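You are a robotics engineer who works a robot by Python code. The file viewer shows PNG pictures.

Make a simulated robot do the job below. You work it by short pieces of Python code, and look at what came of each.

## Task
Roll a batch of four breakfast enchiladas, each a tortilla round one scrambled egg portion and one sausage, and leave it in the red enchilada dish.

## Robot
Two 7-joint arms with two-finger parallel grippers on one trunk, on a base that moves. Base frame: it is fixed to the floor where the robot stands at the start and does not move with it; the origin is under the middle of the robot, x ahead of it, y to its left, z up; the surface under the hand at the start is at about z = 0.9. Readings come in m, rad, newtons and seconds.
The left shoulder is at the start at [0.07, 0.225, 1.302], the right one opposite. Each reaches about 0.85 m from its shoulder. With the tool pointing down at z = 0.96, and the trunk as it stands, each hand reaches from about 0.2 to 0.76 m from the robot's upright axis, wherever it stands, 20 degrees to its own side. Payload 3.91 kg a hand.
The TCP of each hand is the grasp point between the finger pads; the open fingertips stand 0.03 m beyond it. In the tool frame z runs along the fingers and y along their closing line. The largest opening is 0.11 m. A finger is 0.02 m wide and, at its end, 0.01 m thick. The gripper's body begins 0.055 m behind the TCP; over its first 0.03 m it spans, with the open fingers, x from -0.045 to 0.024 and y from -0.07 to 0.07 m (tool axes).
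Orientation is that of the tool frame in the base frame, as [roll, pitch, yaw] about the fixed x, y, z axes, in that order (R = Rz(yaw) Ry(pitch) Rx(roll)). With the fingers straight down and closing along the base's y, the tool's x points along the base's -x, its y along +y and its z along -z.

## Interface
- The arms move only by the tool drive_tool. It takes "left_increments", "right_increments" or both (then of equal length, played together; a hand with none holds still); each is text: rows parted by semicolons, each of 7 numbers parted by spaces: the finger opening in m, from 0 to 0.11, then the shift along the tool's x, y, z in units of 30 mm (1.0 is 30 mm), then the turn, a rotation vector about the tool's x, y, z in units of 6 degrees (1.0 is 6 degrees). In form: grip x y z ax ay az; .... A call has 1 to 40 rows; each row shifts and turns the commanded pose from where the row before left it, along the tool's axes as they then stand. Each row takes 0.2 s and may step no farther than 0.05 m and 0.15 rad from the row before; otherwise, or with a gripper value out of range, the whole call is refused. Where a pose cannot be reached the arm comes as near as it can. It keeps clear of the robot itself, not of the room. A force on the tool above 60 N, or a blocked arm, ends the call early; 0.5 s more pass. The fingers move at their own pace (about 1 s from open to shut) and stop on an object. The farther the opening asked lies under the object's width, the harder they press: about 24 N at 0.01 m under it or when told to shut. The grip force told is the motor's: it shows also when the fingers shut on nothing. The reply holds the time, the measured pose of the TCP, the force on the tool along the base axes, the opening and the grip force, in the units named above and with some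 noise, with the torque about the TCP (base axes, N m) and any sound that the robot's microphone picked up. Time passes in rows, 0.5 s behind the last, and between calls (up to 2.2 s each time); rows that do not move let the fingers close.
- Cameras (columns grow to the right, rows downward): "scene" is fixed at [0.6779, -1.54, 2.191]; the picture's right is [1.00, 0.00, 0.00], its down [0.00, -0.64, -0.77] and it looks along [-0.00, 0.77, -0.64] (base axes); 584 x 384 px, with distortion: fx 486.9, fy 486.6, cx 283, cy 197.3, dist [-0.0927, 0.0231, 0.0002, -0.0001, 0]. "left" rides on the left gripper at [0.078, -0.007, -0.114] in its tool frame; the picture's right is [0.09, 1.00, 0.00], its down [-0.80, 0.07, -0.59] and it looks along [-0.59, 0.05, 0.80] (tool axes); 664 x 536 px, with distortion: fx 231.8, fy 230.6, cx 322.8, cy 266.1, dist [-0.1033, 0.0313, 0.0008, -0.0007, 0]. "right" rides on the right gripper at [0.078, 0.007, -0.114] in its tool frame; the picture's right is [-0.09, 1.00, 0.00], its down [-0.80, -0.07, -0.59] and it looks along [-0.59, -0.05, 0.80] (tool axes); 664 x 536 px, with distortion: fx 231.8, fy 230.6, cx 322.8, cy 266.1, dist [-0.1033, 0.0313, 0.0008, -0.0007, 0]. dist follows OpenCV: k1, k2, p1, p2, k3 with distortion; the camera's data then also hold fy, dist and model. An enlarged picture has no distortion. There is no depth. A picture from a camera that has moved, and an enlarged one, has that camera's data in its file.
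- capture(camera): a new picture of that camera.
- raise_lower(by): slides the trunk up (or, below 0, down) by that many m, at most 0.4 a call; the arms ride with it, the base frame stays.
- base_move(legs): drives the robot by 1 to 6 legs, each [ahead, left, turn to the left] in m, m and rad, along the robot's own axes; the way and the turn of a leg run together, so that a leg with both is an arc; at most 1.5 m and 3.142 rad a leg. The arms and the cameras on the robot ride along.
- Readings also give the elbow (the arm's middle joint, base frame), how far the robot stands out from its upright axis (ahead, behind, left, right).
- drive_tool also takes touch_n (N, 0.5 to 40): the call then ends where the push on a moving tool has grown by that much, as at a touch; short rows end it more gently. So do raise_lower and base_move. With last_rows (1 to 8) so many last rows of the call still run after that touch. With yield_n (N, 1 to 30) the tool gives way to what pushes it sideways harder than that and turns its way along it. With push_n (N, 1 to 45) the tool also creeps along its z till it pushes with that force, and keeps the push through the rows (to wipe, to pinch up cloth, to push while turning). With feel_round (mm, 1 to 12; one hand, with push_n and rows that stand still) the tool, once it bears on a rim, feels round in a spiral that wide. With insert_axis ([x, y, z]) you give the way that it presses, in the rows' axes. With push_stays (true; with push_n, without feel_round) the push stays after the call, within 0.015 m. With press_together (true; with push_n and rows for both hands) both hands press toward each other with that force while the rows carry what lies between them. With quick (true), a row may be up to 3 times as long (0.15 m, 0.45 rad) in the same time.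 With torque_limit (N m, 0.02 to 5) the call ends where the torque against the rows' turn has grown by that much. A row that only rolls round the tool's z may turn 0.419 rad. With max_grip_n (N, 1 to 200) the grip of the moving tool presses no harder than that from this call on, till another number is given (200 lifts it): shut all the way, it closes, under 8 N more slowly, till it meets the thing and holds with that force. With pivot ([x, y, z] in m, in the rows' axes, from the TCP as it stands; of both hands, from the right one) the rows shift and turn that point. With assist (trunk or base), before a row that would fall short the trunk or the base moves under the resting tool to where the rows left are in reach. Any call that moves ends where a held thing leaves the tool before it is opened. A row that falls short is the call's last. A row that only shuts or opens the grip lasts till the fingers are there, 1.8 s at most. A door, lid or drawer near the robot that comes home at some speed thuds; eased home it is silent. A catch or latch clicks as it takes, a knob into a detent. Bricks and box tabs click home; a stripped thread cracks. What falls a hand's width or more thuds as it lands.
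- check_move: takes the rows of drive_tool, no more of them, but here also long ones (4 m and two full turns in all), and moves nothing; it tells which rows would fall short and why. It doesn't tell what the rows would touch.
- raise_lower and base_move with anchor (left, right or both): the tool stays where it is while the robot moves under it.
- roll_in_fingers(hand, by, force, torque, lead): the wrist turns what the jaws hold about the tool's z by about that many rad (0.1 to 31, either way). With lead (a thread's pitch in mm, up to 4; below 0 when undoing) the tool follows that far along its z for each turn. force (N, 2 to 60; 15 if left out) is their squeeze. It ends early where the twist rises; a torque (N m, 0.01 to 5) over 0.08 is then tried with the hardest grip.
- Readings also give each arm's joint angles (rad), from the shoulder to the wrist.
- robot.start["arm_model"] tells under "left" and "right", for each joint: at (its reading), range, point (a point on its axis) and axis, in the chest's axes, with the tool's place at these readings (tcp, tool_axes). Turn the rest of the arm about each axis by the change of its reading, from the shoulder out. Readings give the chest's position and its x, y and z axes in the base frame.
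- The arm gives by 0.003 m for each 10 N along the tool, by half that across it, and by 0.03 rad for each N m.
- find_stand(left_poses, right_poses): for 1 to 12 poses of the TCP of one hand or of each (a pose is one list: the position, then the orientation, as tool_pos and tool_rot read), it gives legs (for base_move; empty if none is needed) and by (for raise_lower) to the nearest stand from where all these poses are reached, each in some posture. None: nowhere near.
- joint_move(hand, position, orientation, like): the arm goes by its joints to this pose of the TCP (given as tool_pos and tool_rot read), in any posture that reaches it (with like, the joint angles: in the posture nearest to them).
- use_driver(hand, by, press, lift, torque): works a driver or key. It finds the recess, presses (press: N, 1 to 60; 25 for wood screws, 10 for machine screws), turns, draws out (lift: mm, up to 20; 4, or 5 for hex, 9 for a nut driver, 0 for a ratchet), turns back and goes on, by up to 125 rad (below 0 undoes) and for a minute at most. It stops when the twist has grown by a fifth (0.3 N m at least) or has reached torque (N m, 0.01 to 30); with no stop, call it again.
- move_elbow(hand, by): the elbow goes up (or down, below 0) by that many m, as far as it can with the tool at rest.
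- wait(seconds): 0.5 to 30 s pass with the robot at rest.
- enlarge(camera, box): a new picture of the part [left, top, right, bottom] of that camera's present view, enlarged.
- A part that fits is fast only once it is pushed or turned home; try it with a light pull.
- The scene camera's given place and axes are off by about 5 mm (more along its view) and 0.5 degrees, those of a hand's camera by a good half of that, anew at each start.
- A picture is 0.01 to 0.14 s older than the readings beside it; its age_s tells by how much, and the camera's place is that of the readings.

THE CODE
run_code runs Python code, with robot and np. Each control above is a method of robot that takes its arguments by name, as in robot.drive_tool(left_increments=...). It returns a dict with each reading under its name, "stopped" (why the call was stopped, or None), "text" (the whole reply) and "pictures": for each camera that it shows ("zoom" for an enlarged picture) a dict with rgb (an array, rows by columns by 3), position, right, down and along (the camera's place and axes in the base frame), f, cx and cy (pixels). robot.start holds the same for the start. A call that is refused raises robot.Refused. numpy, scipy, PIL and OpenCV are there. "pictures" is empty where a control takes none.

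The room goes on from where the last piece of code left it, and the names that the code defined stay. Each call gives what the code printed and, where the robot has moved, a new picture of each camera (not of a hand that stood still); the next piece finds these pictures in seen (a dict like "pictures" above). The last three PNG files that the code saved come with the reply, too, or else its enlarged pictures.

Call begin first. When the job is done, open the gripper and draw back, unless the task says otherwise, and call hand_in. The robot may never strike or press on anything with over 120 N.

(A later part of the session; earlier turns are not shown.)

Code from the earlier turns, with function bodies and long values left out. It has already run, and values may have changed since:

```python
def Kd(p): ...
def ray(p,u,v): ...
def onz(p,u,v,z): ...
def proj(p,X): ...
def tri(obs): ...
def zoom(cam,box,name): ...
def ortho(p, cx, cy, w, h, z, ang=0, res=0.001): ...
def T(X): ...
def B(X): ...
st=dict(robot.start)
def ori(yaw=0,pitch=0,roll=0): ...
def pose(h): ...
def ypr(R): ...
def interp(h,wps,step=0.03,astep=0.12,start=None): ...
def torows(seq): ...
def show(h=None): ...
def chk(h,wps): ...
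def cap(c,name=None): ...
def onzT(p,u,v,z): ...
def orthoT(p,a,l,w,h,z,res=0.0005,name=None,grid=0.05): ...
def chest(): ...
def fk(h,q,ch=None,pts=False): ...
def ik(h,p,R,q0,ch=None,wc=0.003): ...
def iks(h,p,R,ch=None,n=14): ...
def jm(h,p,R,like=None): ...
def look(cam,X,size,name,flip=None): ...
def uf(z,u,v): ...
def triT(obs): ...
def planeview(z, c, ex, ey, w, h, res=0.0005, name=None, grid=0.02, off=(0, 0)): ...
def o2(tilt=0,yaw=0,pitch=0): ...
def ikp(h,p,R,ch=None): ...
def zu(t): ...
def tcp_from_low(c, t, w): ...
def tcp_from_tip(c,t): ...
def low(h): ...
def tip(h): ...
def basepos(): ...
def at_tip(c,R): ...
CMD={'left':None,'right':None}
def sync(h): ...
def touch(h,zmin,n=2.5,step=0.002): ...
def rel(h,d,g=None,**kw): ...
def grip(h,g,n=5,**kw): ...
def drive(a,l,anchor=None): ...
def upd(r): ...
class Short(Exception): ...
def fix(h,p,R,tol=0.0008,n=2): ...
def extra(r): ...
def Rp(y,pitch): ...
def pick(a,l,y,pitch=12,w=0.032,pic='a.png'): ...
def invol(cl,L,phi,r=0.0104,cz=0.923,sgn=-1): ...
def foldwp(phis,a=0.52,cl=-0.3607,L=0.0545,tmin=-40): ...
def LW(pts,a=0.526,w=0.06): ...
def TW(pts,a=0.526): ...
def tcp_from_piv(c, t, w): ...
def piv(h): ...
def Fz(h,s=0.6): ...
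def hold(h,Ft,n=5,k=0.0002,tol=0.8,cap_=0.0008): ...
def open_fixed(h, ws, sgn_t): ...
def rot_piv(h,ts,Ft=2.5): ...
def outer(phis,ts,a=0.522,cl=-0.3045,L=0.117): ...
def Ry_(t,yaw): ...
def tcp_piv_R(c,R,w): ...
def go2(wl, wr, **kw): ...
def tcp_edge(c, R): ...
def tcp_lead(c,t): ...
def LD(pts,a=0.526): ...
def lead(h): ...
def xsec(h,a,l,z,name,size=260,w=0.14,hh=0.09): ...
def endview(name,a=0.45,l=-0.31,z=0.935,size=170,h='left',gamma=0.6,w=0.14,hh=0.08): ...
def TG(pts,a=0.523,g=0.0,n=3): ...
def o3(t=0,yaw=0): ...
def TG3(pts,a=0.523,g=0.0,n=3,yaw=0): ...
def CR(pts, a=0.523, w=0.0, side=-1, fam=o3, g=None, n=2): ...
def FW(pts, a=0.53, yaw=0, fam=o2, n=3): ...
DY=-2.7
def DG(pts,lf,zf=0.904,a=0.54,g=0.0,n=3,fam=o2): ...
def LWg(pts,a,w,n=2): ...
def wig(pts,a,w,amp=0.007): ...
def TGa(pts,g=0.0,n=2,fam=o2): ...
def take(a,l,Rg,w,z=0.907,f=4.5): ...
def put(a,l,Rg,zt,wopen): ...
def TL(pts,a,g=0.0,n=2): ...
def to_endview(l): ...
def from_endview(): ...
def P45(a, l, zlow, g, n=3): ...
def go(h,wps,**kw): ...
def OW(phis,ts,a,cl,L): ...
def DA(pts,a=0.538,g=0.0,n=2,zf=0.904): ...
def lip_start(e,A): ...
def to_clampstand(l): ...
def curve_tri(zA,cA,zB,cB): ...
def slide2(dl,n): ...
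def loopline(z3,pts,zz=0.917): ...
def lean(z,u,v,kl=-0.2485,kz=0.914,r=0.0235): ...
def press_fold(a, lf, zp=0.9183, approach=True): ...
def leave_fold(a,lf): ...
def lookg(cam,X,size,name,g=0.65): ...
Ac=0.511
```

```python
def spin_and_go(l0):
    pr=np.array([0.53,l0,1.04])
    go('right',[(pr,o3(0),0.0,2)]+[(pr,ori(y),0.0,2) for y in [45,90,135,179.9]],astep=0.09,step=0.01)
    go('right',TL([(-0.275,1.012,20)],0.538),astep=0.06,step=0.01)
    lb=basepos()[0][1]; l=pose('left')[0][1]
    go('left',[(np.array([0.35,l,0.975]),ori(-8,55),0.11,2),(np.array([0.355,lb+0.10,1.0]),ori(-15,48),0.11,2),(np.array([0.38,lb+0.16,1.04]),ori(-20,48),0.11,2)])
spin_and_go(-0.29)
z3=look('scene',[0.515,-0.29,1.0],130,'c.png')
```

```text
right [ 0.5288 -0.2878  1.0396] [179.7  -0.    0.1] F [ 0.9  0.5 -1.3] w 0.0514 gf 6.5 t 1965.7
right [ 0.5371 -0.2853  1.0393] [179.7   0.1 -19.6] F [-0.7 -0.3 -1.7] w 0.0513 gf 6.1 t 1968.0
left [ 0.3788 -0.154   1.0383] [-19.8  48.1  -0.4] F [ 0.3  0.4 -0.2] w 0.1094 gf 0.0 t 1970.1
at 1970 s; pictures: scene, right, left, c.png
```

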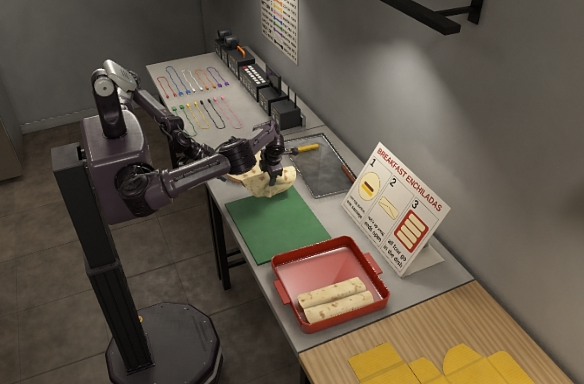

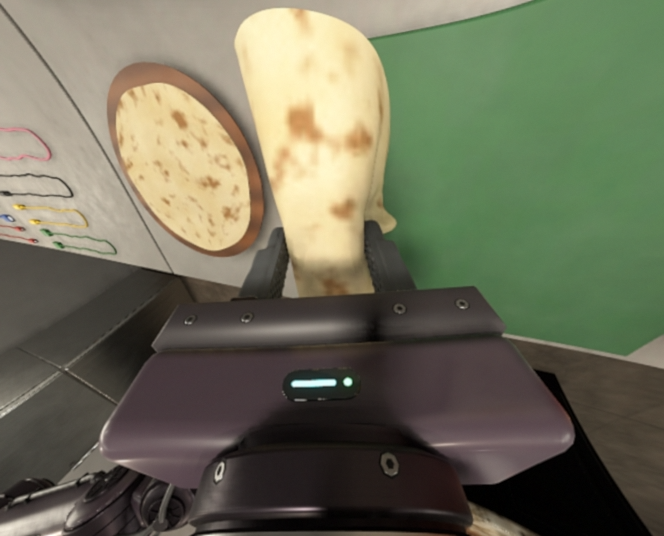

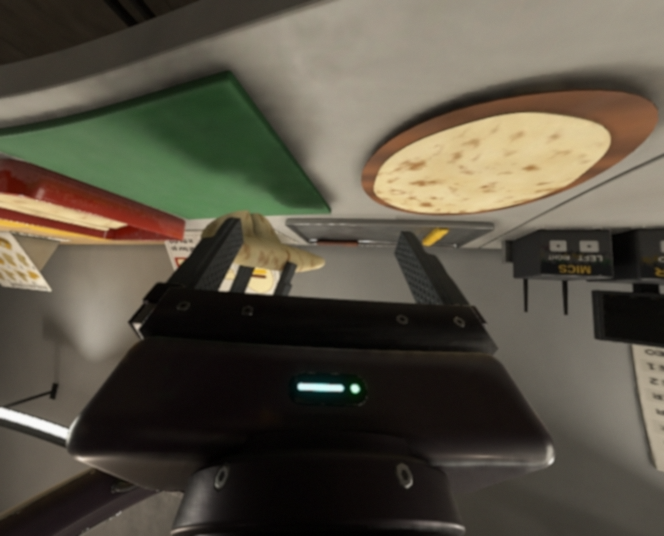

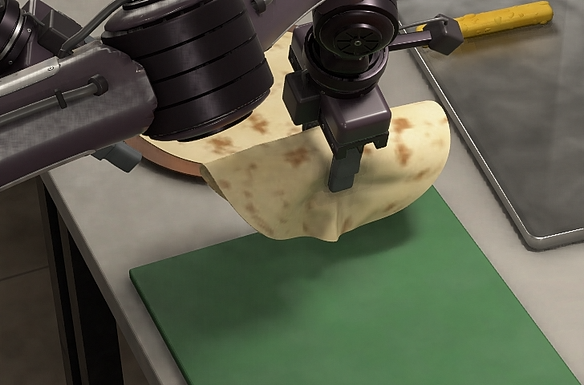

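```python
drive(-0.03,-0.58)
print(tip('right'))
z=lookg('left',[0.53,-0.62,0.96],260,'a.png',0.6)
z3=look('scene',[0.54,-0.70,0.95],170,'c.png')
```

```text
None [] (array([-0.0364, -0.5732]), -0.015000000000000013)
left [ 0.3849 -0.4188  1.0379] [-19.8  48.1  -0.3] F [-0.1  0.8  0.2] w 0.1094 gf 0.1 t 1979.8
right [ 0.5422 -0.548   1.0397] [179.7   0.1 -19.6] F [-0.4 -0.2 -1.4] w 0.0513 gf 6.0 t 1979.8
[ 0.5422 -0.5379  1.0114]
at 1980 s; pictures: scene, right, left, a.png, c.png
```

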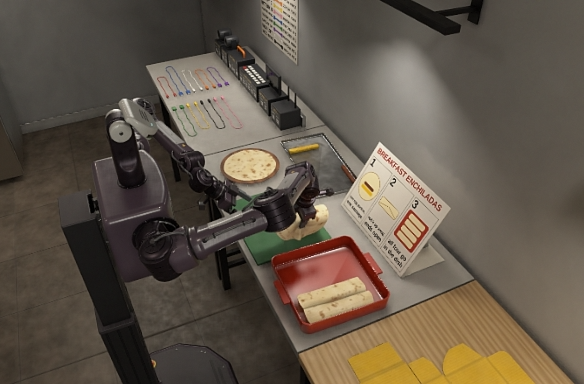

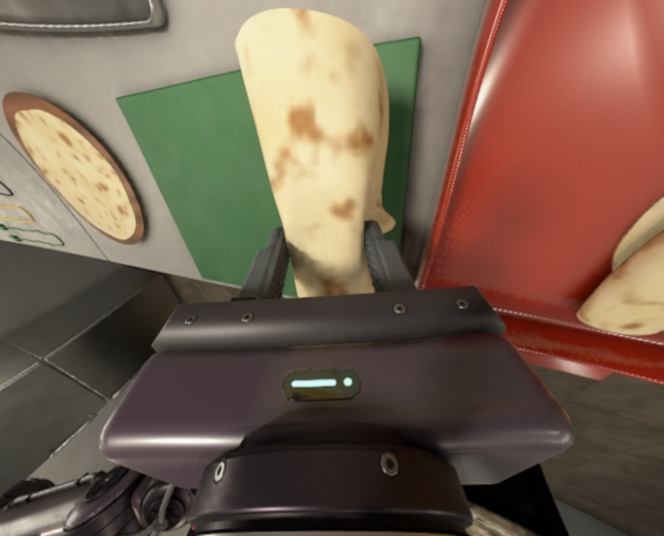

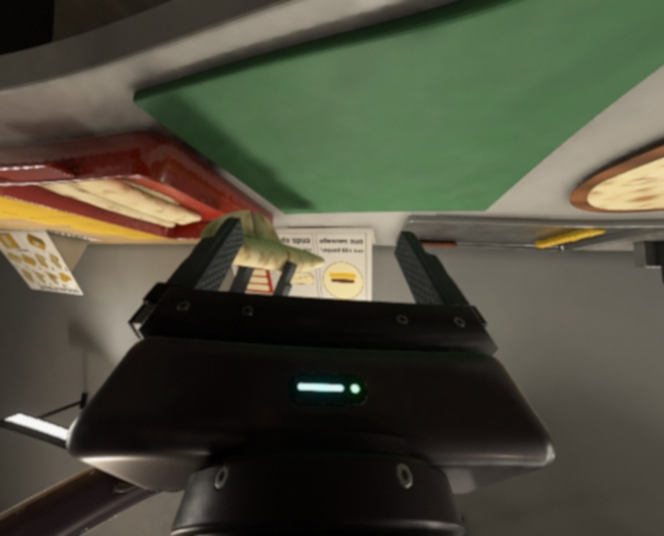

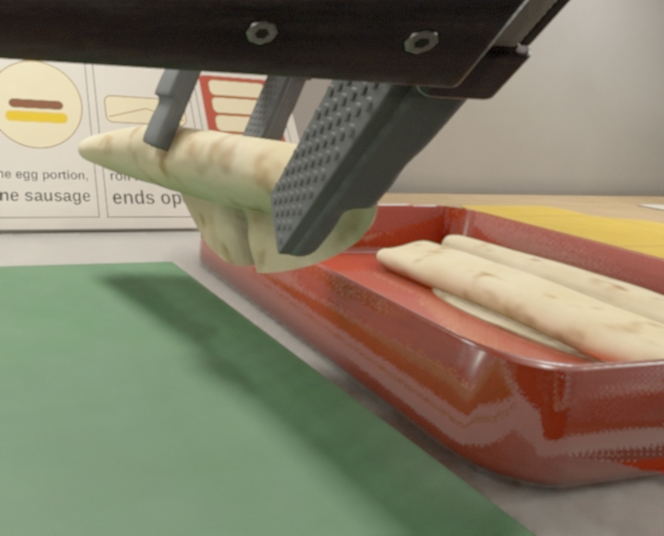

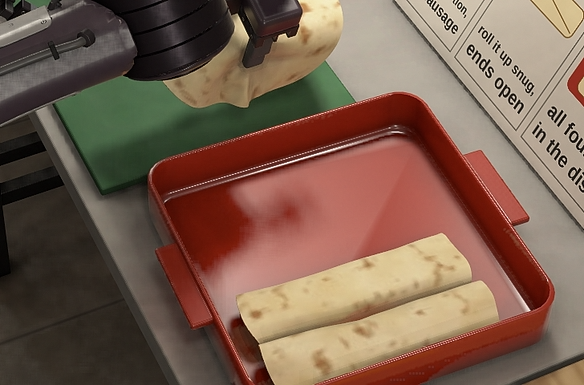

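```python
go('right',DA([(-0.57,0.995,20),(-0.61,0.990,20)]),step=0.006)
go('left',[(np.array([0.38,-0.44,1.03]),ori(-38,48),0.11,2)])
z=lookg('left',[0.53,-0.63,0.97],200,'a.png',0.6)
go('right',DA([(-0.655,0.988,20)]),step=0.005,touch_n=5)
z=lookg('left',[0.53,-0.64,0.97],200,'b.png',0.6)
z3=look('scene',[0.54,-0.66,0.97],120,'c.png')
```

```text
right [ 0.5368 -0.6224  1.0159] [177.6  -0.  -19.7] F [-0.4  0.3 -1.2] w 0.0513 gf 5.2 t 1984.6
left [ 0.3807 -0.4417  1.03  ] [-38.   48.    0.1] F [0.2 0.5 0.4] w 0.1094 gf 0.0 t 1986.8
right [ 0.5375 -0.6667  1.0138] [177.6  -0.  -19.7] F [ 0.5  0.2 -1.9] w 0.0513 gf 5.5 t 1989.2
at 1990 s; pictures: scene, right, left, a.png, b.png, c.png
```

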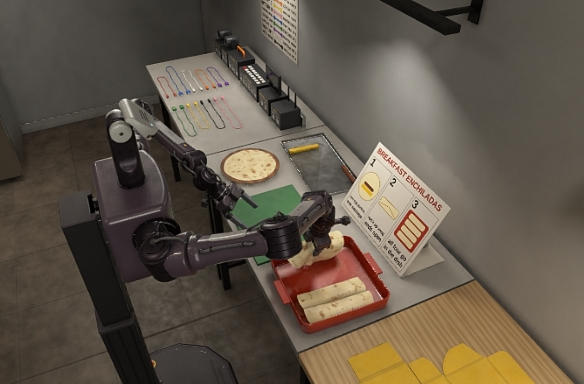

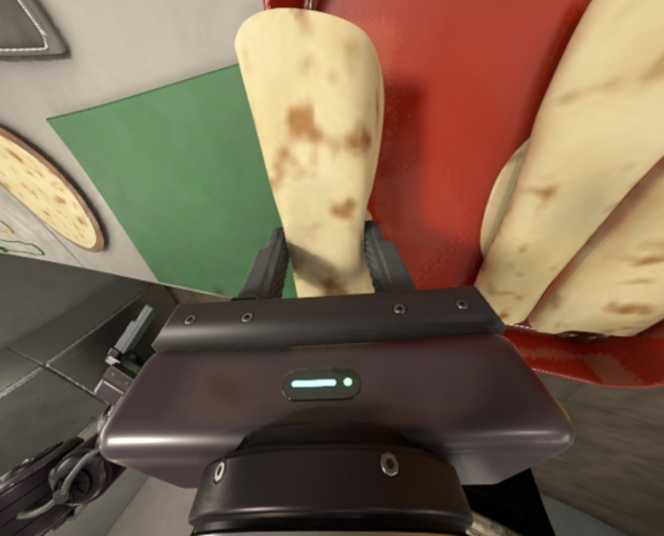

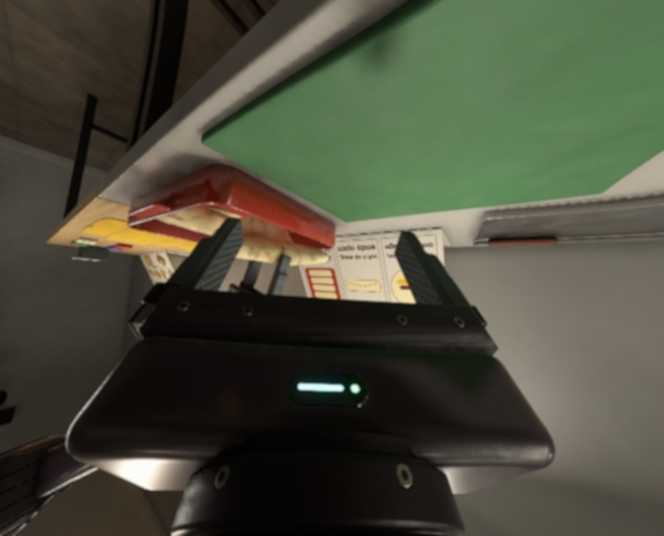

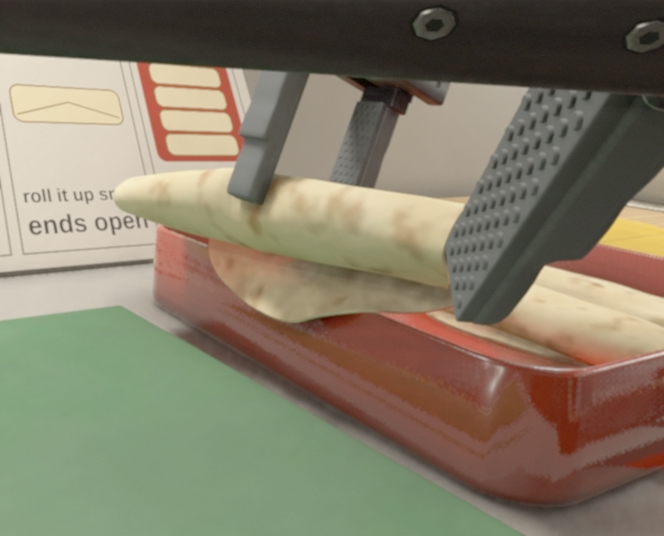

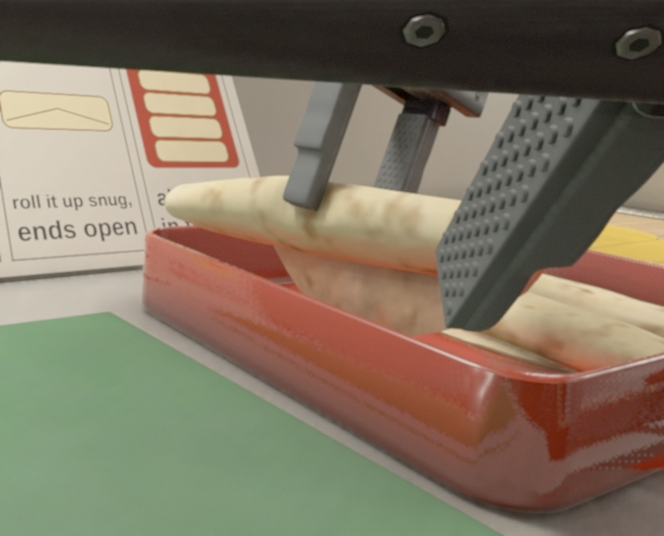

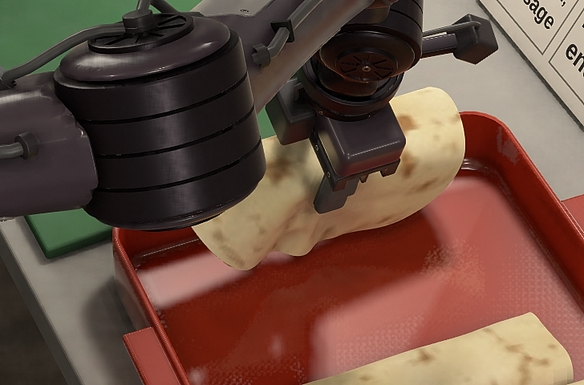

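```python
go('left',[(np.array([0.38,-0.47,1.07]),ori(-38,36),0.11,2)])
go('right',DA([(-0.675,0.968,20),(-0.690,0.955,20)]),step=0.004,touch_n=5)
z=lookg('left',[0.53,-0.68,0.94],200,'b.png',0.6)
z3=look('scene',[0.54,-0.70,0.94],120,'c.png')
```

```text
left [ 0.3786 -0.4728  1.0683] [-38.   36.1   0.3] F [-0.4  0.8  0.4] w 0.1094 gf 0.0 t 1991.7
right [ 0.5378 -0.7023  0.9806] [177.6   0.1 -19.7] F [ 0.5  0.3 -0.8] w 0.0513 gf 5.4 t 1995.0
at 1995 s; pictures: scene, right, left, b.png, c.png
```

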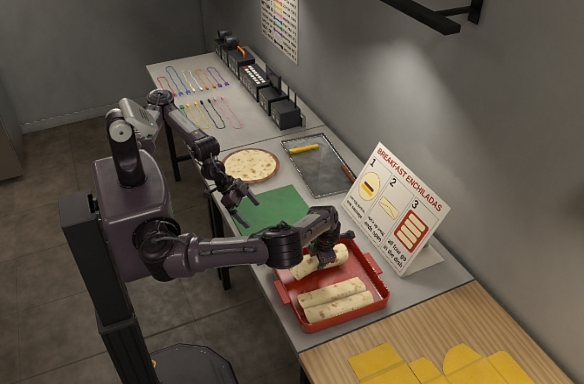

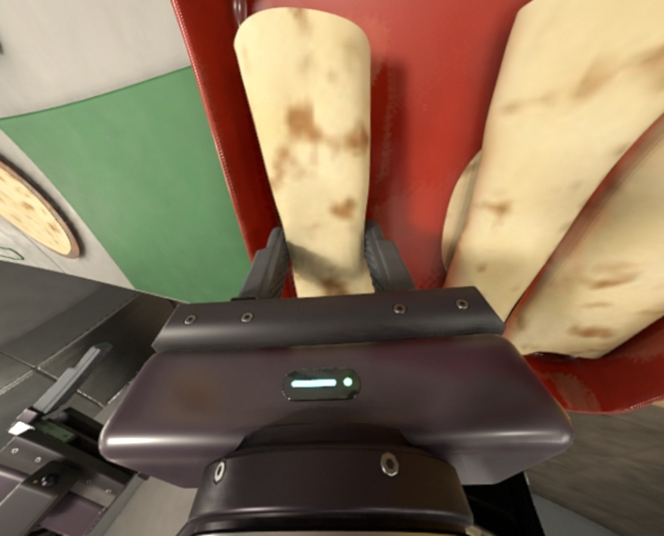

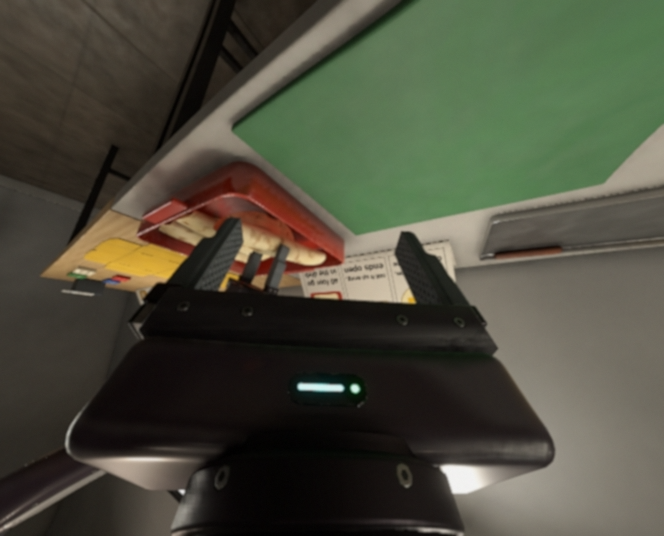

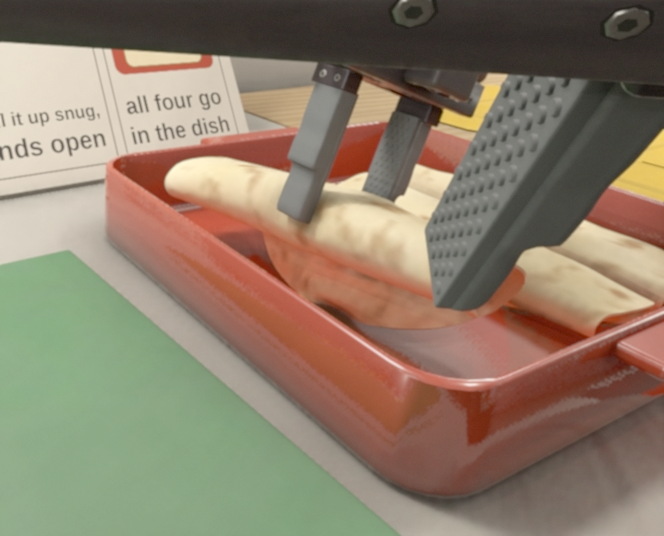

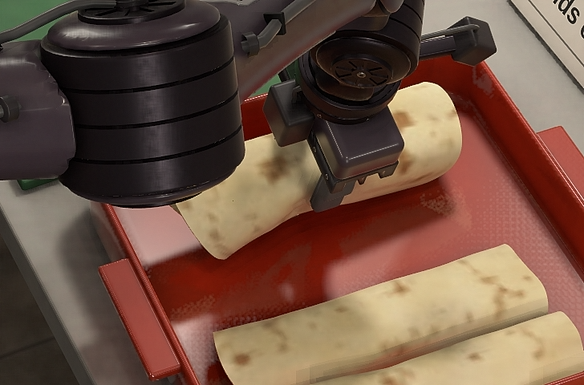

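```python
lf=-0.750
go('right',DA([(lf+0.040,0.942,18),(lf+0.022,0.932,15),(lf+0.009,0.924,8)]),step=0.003,astep=0.04,touch_n=5)
z=lookg('left',[0.53,-0.73,0.93],170,'a.png',0.6)
go('right',DA([(lf+0.002,0.918,2),(lf,0.9145,0)]),step=0.002,astep=0.04,touch_n=4)
print(tip('right'))
z=lookg('left',[0.53,-0.73,0.93],170,'b.png',0.6)
z3=look('scene',[0.54,-0.76,0.93],120,'c.png')
```

```text
right [ 0.5381 -0.7467  0.9515] [177.2  -0.1  -8. ] F [ 0.6 -0.2 -0.7] w 0.0513 gf 6.0 t 1999.4
touch: stopped in row 6 ( []
right [ 0.5386 -0.7502  0.9446] [177.4  -0.3  -0.5] F [-0.1  0.8  0.5] w 0.0513 gf 5.8 t 2001.6
[ 0.5387 -0.7499  0.9146]
at 2002 s; pictures: scene, right, a.png, b.png, c.png
```

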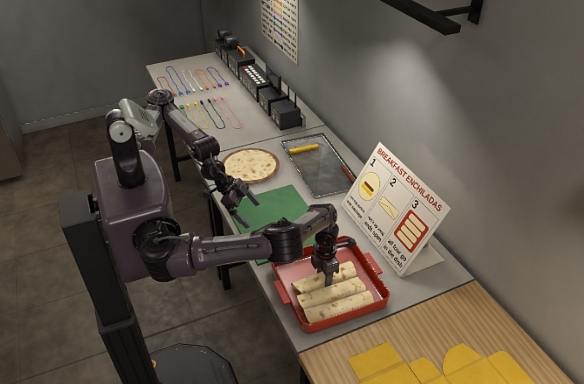

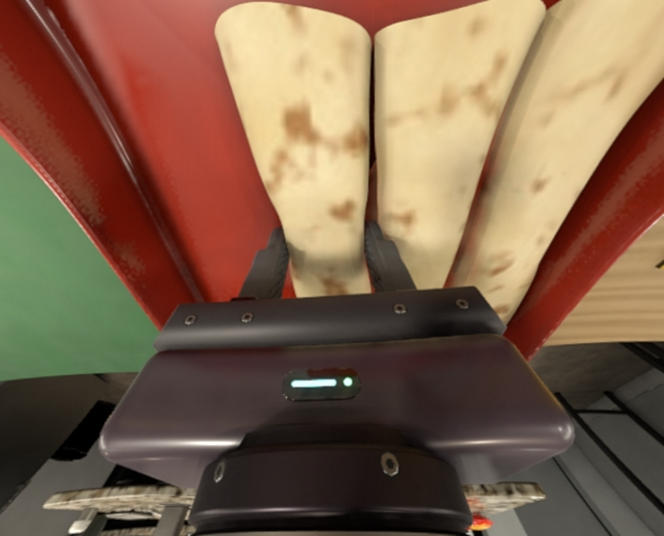

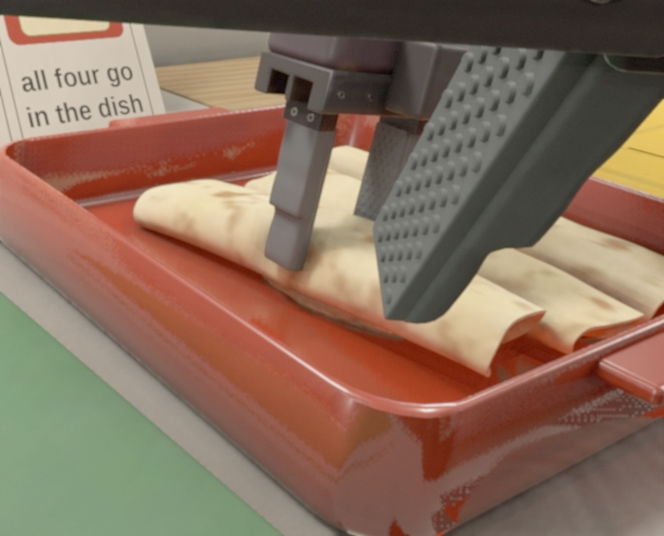

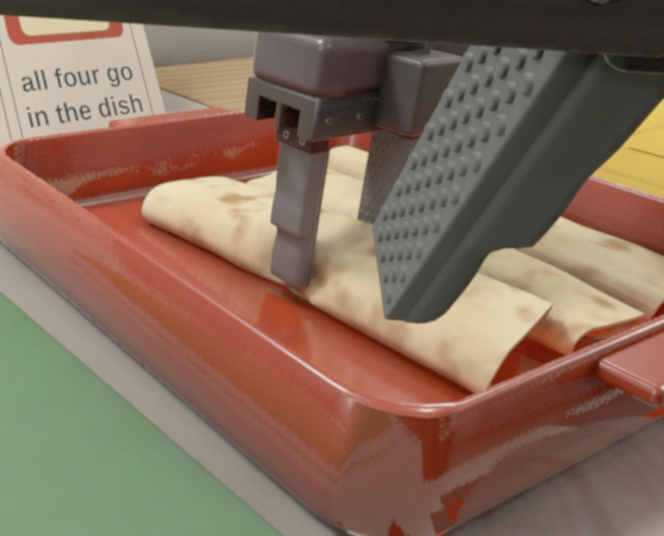

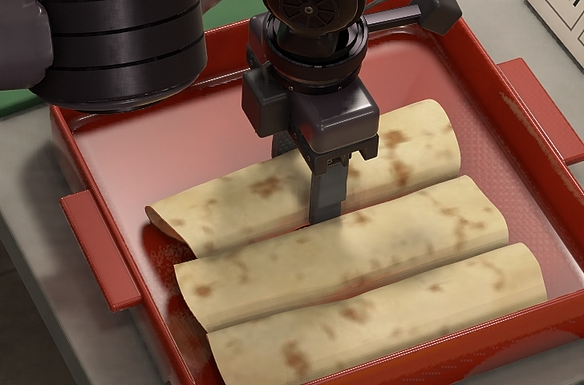

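```python
CMD['right']=None
go('right',DG([(0.0005,0.0110,0)],lf,a=0.538,g=0.056,n=4),max_grip_n=200)
go('right',DG([(0.004,0.0115,0)],lf,a=0.538,g=0.064,n=4))
go('right',DG([(0.007,0.0115,0)],lf,a=0.538,g=0.070,n=4))
z=lookg('left',[0.53,-0.73,0.93],170,'a.png',0.6)
go('right',DG([(0.007,0.045,0),(0.007,0.09,0)],lf,a=0.538,g=0.070,n=4),step=0.004)
go('right',[(np.array([0.50,-0.75,1.06]),o2(0,DY),0.11,2)])
p=cap('right'); orthoT(p,0.54,-0.77,0.34,0.32,0.925,0.0005,'b.png',grid=0.02)
z3=look('scene',[0.54,-0.76,0.93],130,'c.png')
```

```text
right [ 0.5377 -0.7506  0.9441] [177.4   0.4  -0.1] F [0.  0.5 0.1] w 0.0559 gf 0.1 t 2003.1
right [ 0.5378 -0.7468  0.9454] [176.9   0.3  -0.1] F [-0.2 -0.  -0.8] w 0.0642 gf 0.0 t 2005.2
right [ 0.5393 -0.7431  0.9449] [177.4   0.6  -0.2] F [-0.2 -1.  -0.6] w 0.0703 gf 0.1 t 2006.7
right [ 0.5372 -0.7439  1.0235] [177.4   0.4  -0.3] F [-0.5 -0.6  0.1] w 0.0703 gf 0.1 t 2011.2
right [ 0.5004 -0.7506  1.0588] [177.    0.4  -0.2] F [-0.5  0.  -0.4] w 0.1101 gf 0.1 t 2012.4
at 2012 s; pictures: scene, right, a.png, b.png, c.png
```

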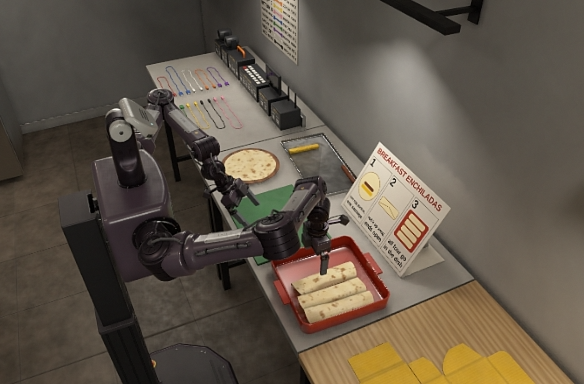

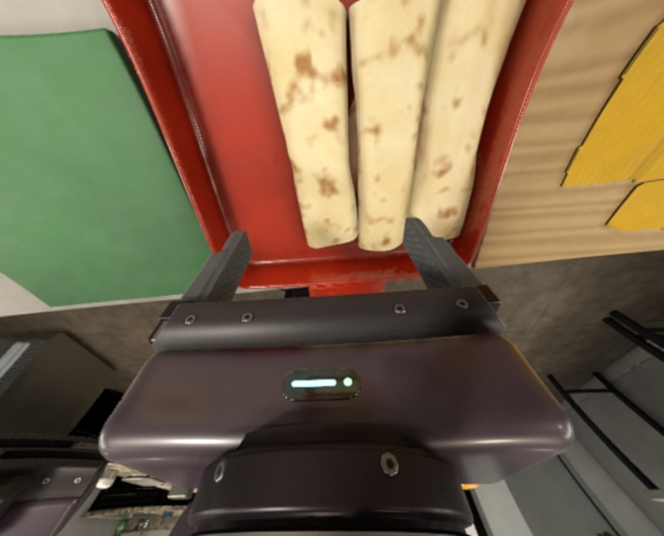

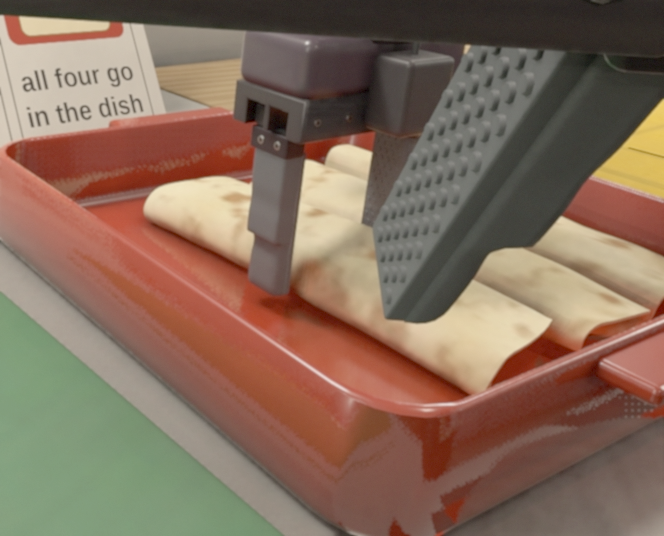

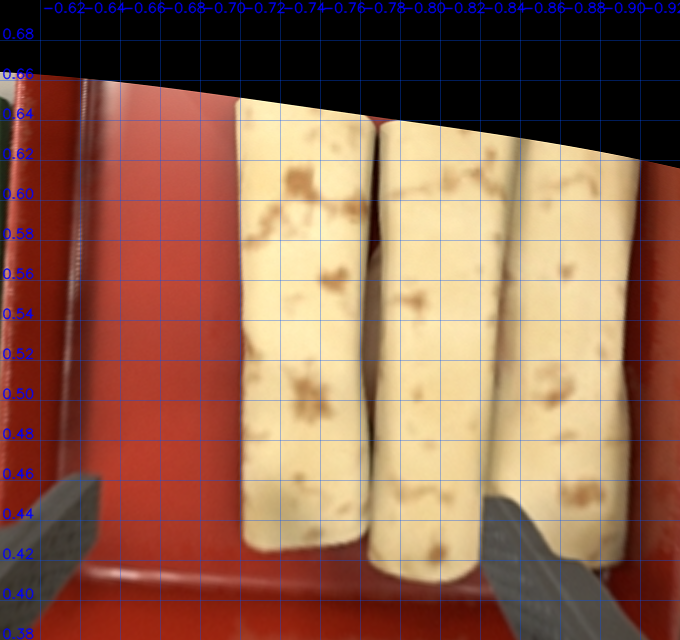

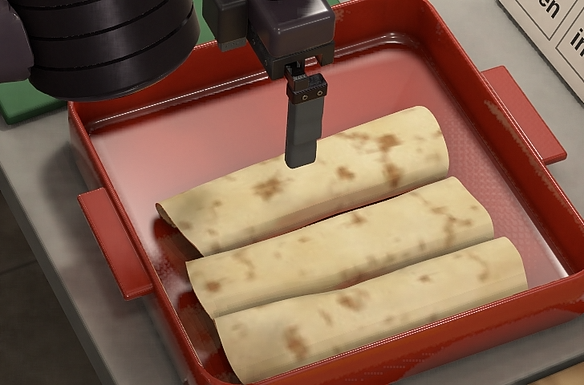

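```python
go('left',[(np.array([0.42,-0.36,1.06]),ori(-20,35),0.06,2),(np.array([0.43,-0.33,1.07]),ori(0,10),0.06,2),(np.array([0.43,-0.33,1.07]),ori(-90),0.06,2),(np.array([0.43,-0.33,1.07]),ori(-179.9),0.06,2)],astep=0.14)
go('right',[(np.array([0.46,-0.74,1.07]),o2(0),0.035,2)])
drive(0.036,-0.30)
go('left',[(np.array([0.52,-0.08,1.05]),o2(0),0.09,2)])
p=cap('left'); orthoT(p,0.55,-0.06,0.30,0.28,0.911,0.0005,'b.png',grid=0.02)
print(st['left_joint angles'],st['right_joint angles'])
```

```text
left [ 0.4287 -0.3332  1.0692] [-179.6   -0.5   -0. ] F [-0.5  0.  -0.1] w 0.0601 gf 0.1 t 2019.3
right [ 0.4611 -0.7404  1.0698] [179.9   0.2  -0.1] F [ 0.7 -0.7  0.7] w 0.0348 gf 0.0 t 2020.4
None [] (array([ 0.0405, -0.3024]), -0.010000000000000009)
left [ 0.501  -0.0566  1.0687] [-179.7   -0.4   -0. ] F [0.  0.1 0. ] w 0.0601 gf 0.0 t 2022.9
right [ 0.5322 -0.4657  1.071 ] [179.9   0.2  -0. ] F [-0.4 -0.9  0.2] w 0.0348 gf 0.2 t 2022.9
left [ 0.5181 -0.079   1.0515] [179.8   0.1  -0.1] F [-0.3  0.8  0.1] w 0.0902 gf 0.1 t 2025.1
[2.117, 0.747, -2.257, 1.864, -1.178, 0.286, -0.524] [2.005, 0.586, -2.053, 1.752, -1.278, 0.311, -0.456]
at 2025 s; pictures: scene, right, left, b.png
```

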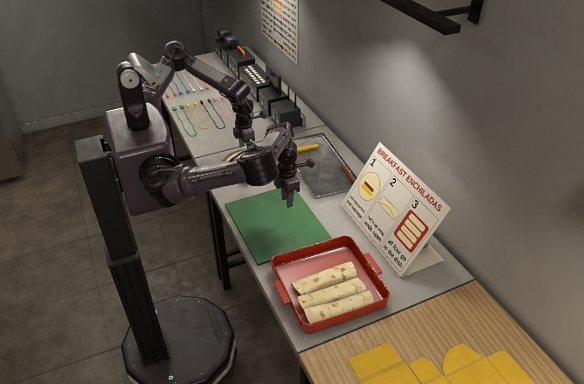

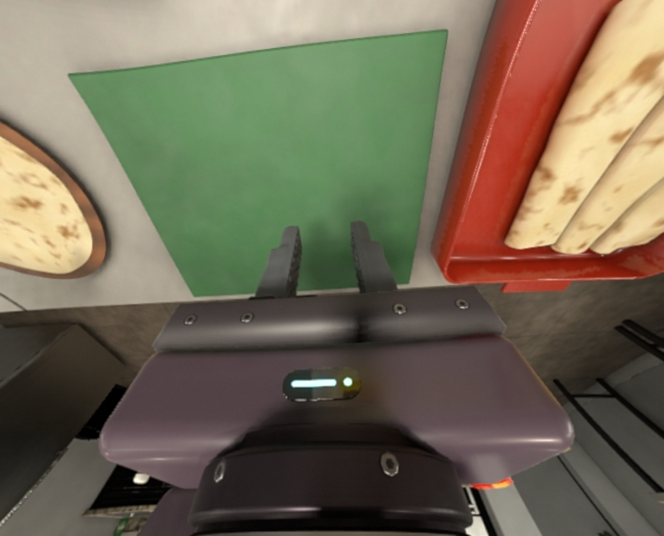

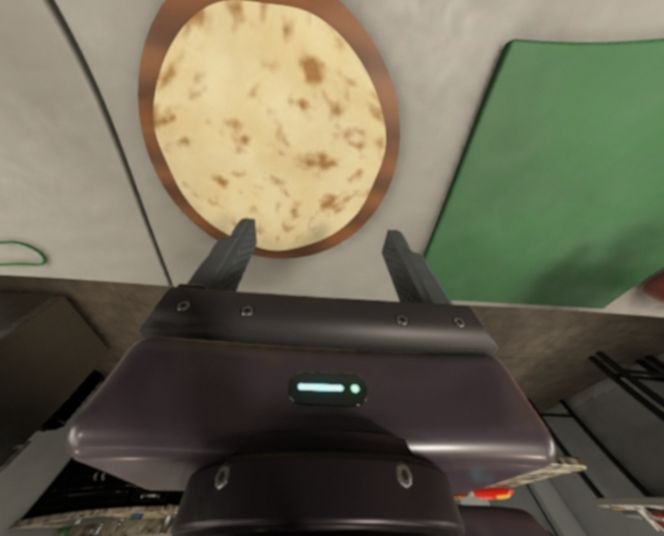

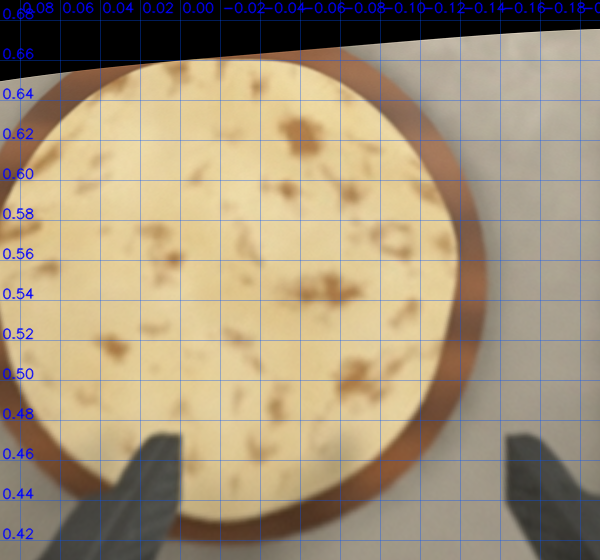

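```python
go('left',[(np.array([0.548,-0.08,1.0]),o2(0),0.0,4),(np.array([0.548,-0.08,0.952]),o2(0),0.0,3)],step=0.02,max_grip_n=200)
touch('left',0.930,n=2,step=0.001)
print(tip('left'))
rel('left',[0,-0.026,0],step=0.002,push_n=1.5)
p=cap('left'); orthoT(p,0.57,-0.12,0.2,0.16,0.911,0.0004,'b.png',grid=0.02)
z3=look('scene',[0.55,-0.10,0.91],110,'c.png')
```

```text
left [ 0.5477 -0.0792  0.9506] [179.8   0.3   0.2] F [-0.1  0.9  1.2] w 0.0 gf 16.8 t 2026.9
touch: stopped in row 14  []
left [ 0.5468 -0.0784  0.9426] [179.9   0.3   0.2] F [ 0.4 -0.6 -0.1] w 0.0 gf 17.3 t 2030.6
[ 0.5466 -0.0785  0.9126]
left [ 0.5468 -0.1034  0.9413] [179.9   0.3   0.2] F [0.  1.3 2.4] w 0.0 gf 16.5 t 2033.7
at 2034 s; pictures: scene, left, b.png, c.png
```

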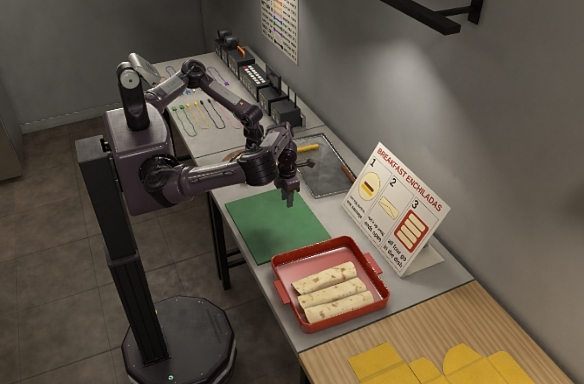

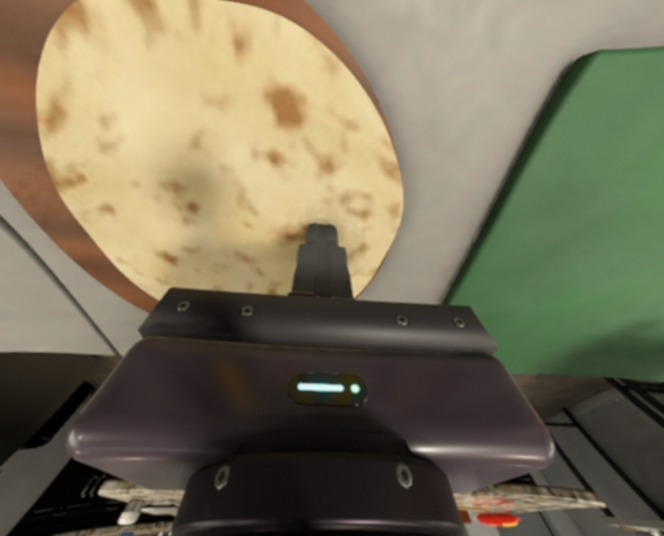

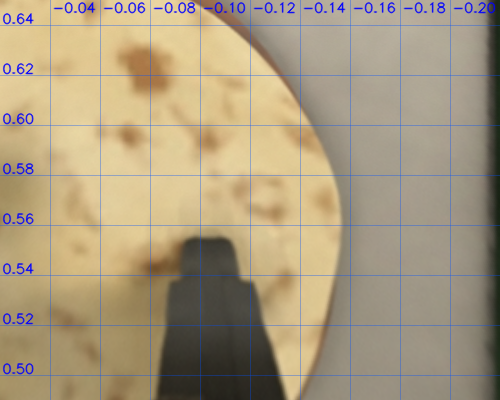

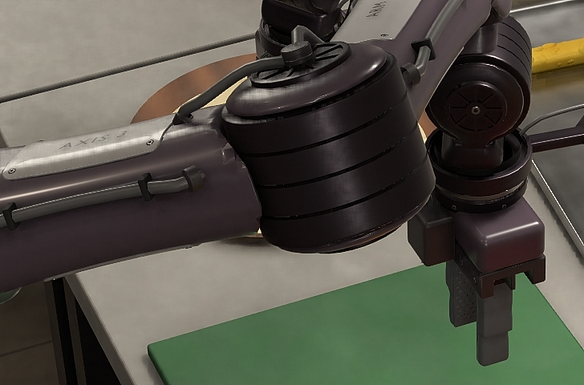

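```python
rel('left',[0,-0.009,0],step=0.0015,push_n=1.5)
rel('left',[0,0,0.012],step=0.004)
go('left',[(np.array([0.53,-0.12,1.0]),o2(0),0.06,3)],step=0.02)
p=cap('left'); orthoT(p,0.55,-0.10,0.26,0.26,0.911,0.0004,'b.png',grid=0.02)
go('left',[(np.array([0.548,-0.055,0.985]),o2(0),0.0,4),(np.array([0.548,-0.055,0.95]),o2(0),0.0,3)],step=0.02)
touch('left',0.930,n=2,step=0.001)
rel('left',[0,0,-0.0007])
```

```text
left [ 0.5474 -0.1147  0.9429] [179.9   0.3   0.2] F [0.  1.  0.6] w 0.0 gf 17.1 t 2035.7
left [ 0.5471 -0.1132  0.9545] [179.9   0.3   0.2] F [ 0.  -0.2 -0.3] w 0.0 gf 17.4 t 2037.1
left [ 0.5291 -0.1192  0.9986] [-179.8   -0.4   -0. ] F [-0.5 -0.1  0.4] w 0.0601 gf 0.0 t 2038.2
left [ 0.5477 -0.0537  0.9496] [-179.9   -0.2   -0.4] F [-0.1  0.3 -0.9] w 0.0002 gf 17.6 t 2039.9
touch: stopped in row 9 ( []
left [ 0.5472 -0.0527  0.9419] [-179.8   -0.3   -0.3] F [-0.   0.2  0.9] w 0.0002 gf 17.8 t 2042.6
left [ 0.5472 -0.0527  0.9419] [-179.8   -0.3   -0.3] F [ 0.1 -0.5  1.7] w 0.0002 gf 17.8 t 2042.9
at 2043 s; pictures: scene, left, b.png
```

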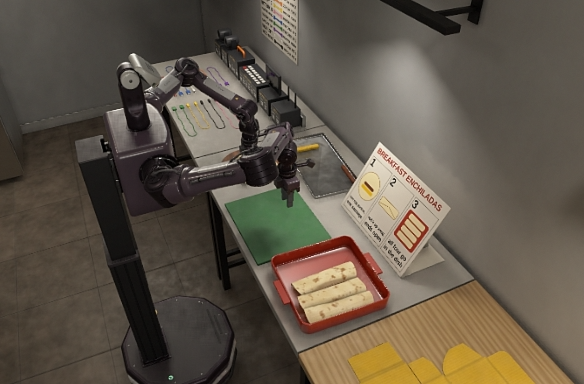

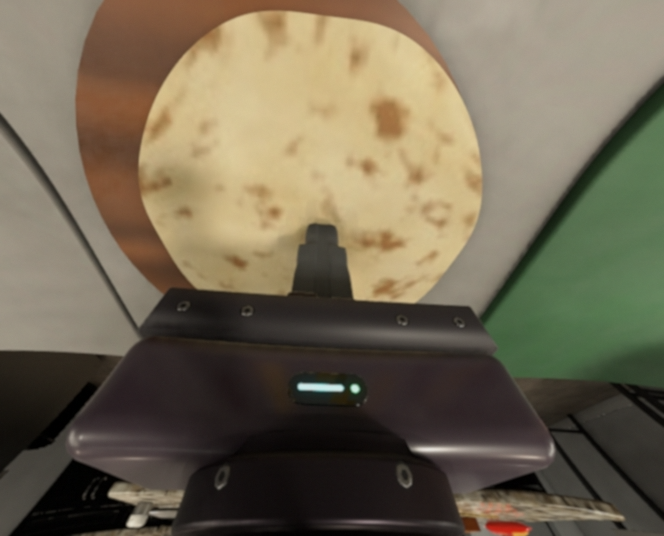

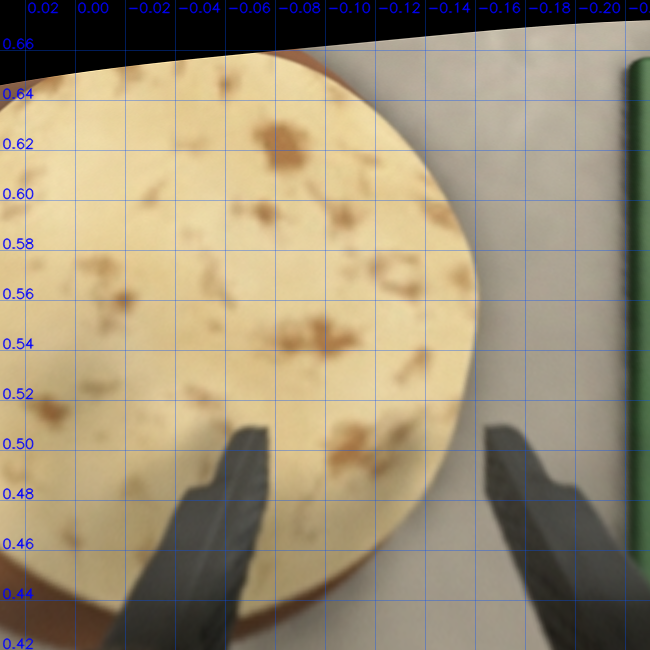

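```python
e=-0.161; A=0.550
go('right',[(np.array([A,-0.25,1.02]),o2(35),0.035,3)]+LWg([(e-0.016,0.93,40),(e-0.013,0.912,40)],A,0.035),step=0.02)
w=LWg([(e-0.013,0.912,40)],A,0.035)[0]; fix('right',w[0],w[1])
touch('right',w[0][2]-0.011,n=2,step=0.001)
z0=low('right')[2]+0.0007; print(z0); CMD['right']=None
go('right',LWg([(e-0.008,z0,40),(e+0.0035,z0,40),(e+0.006,z0+0.003,42),(e+0.008,0.915,48)],A,0.035),step=0.002,astep=0.05,touch_n=3)
print(low('right'))
z=look('right',np.array([A,e+0.005,0.915]),130,'a.png')
z=look('left',np.array([A,e+0.005,0.915]),130,'b.png')
```

```text
right [ 0.551  -0.1791  0.9457] [-179.8    0.2  -39.7] F [-0.3 -0.4  0.2] w 0.0348 gf 0.1 t 2047.6
touch: stopped in row 8 ( []
right [ 0.5493 -0.1789  0.9416] [-179.9   -0.   -40.2] F [-1.2 -0.2  0.3] w 0.0348 gf 0.1 t 2053.1
0.9081549749666487
right [ 0.5506 -0.1652  0.9477] [-179.9    0.2  -48. ] F [-0.5 -0.1 -0.6] w 0.0348 gf 0.1 t 2057.0
[ 0.5505 -0.1545  0.9147]
at 2057 s; pictures: scene, right, a.png, b.png
```

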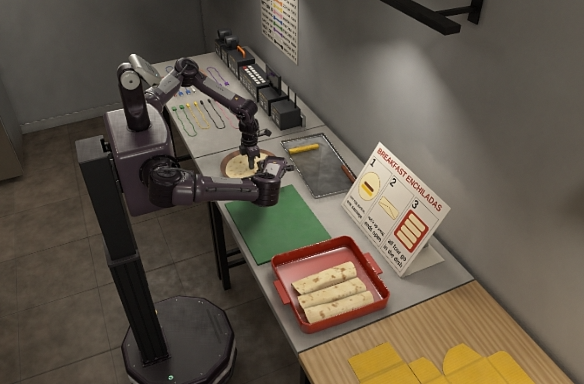

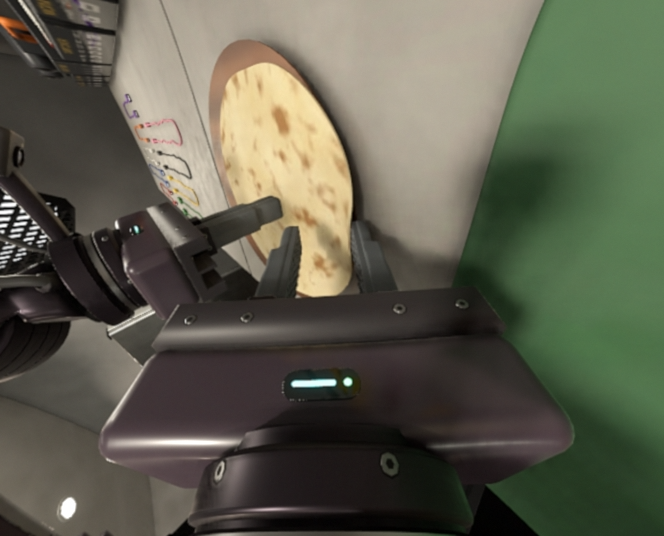

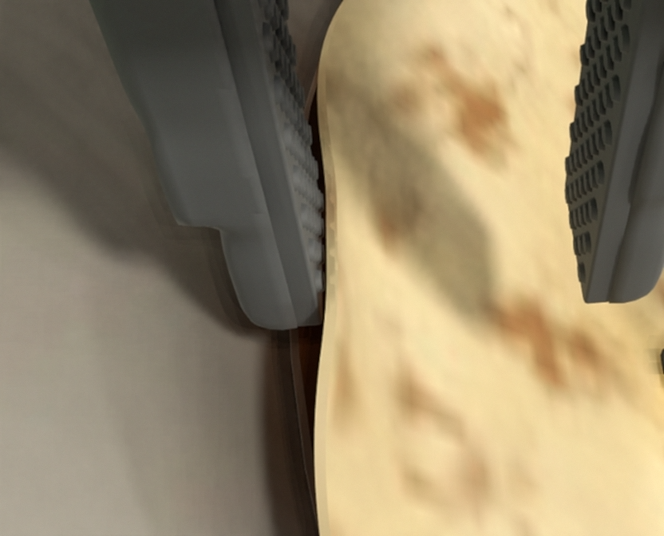

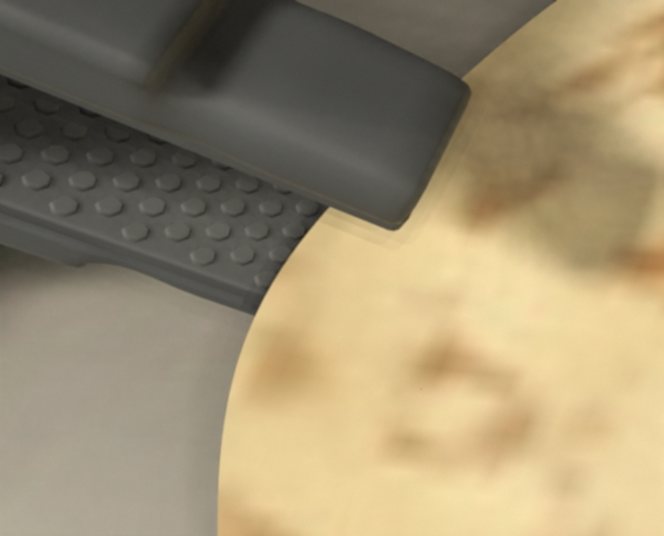

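```python
go('right',LWg([(e+0.010,0.921,55),(e+0.014,0.928,58),(e+0.019,0.933,58)],A,0.035),step=0.002,astep=0.05,touch_n=3)
z=look('right',np.array([A,e+0.015,0.93]),130,'a.png')
go('right',wig([(e+0.022,0.932,60),(e+0.025,0.930,61),(e+0.028,0.928,63),(e+0.030,0.926,64),(e+0.032,0.925,65)],A,0.035),step=0.004,astep=0.05,touch_n=3)
print(low('right'))
z=look('right',np.array([A,e+0.025,0.925]),130,'b.png')
z=look('left',np.array([A,e+0.02,0.925]),160,'c.png')
```

```text
right [ 0.5508 -0.1597  0.9625] [-179.7    0.1  -57.5] F [0.2 0.4 0. ] w 0.0348 gf 0.1 t 2059.6
right [ 0.5506 -0.1494  0.9516] [-179.6   -0.   -64.4] F [-0.3  0.1  1.2] w 0.0348 gf 0.2 t 2063.2
[ 0.5505 -0.1298  0.923 ]
at 2064 s; pictures: scene, right, a.png, b.png, c.png
```

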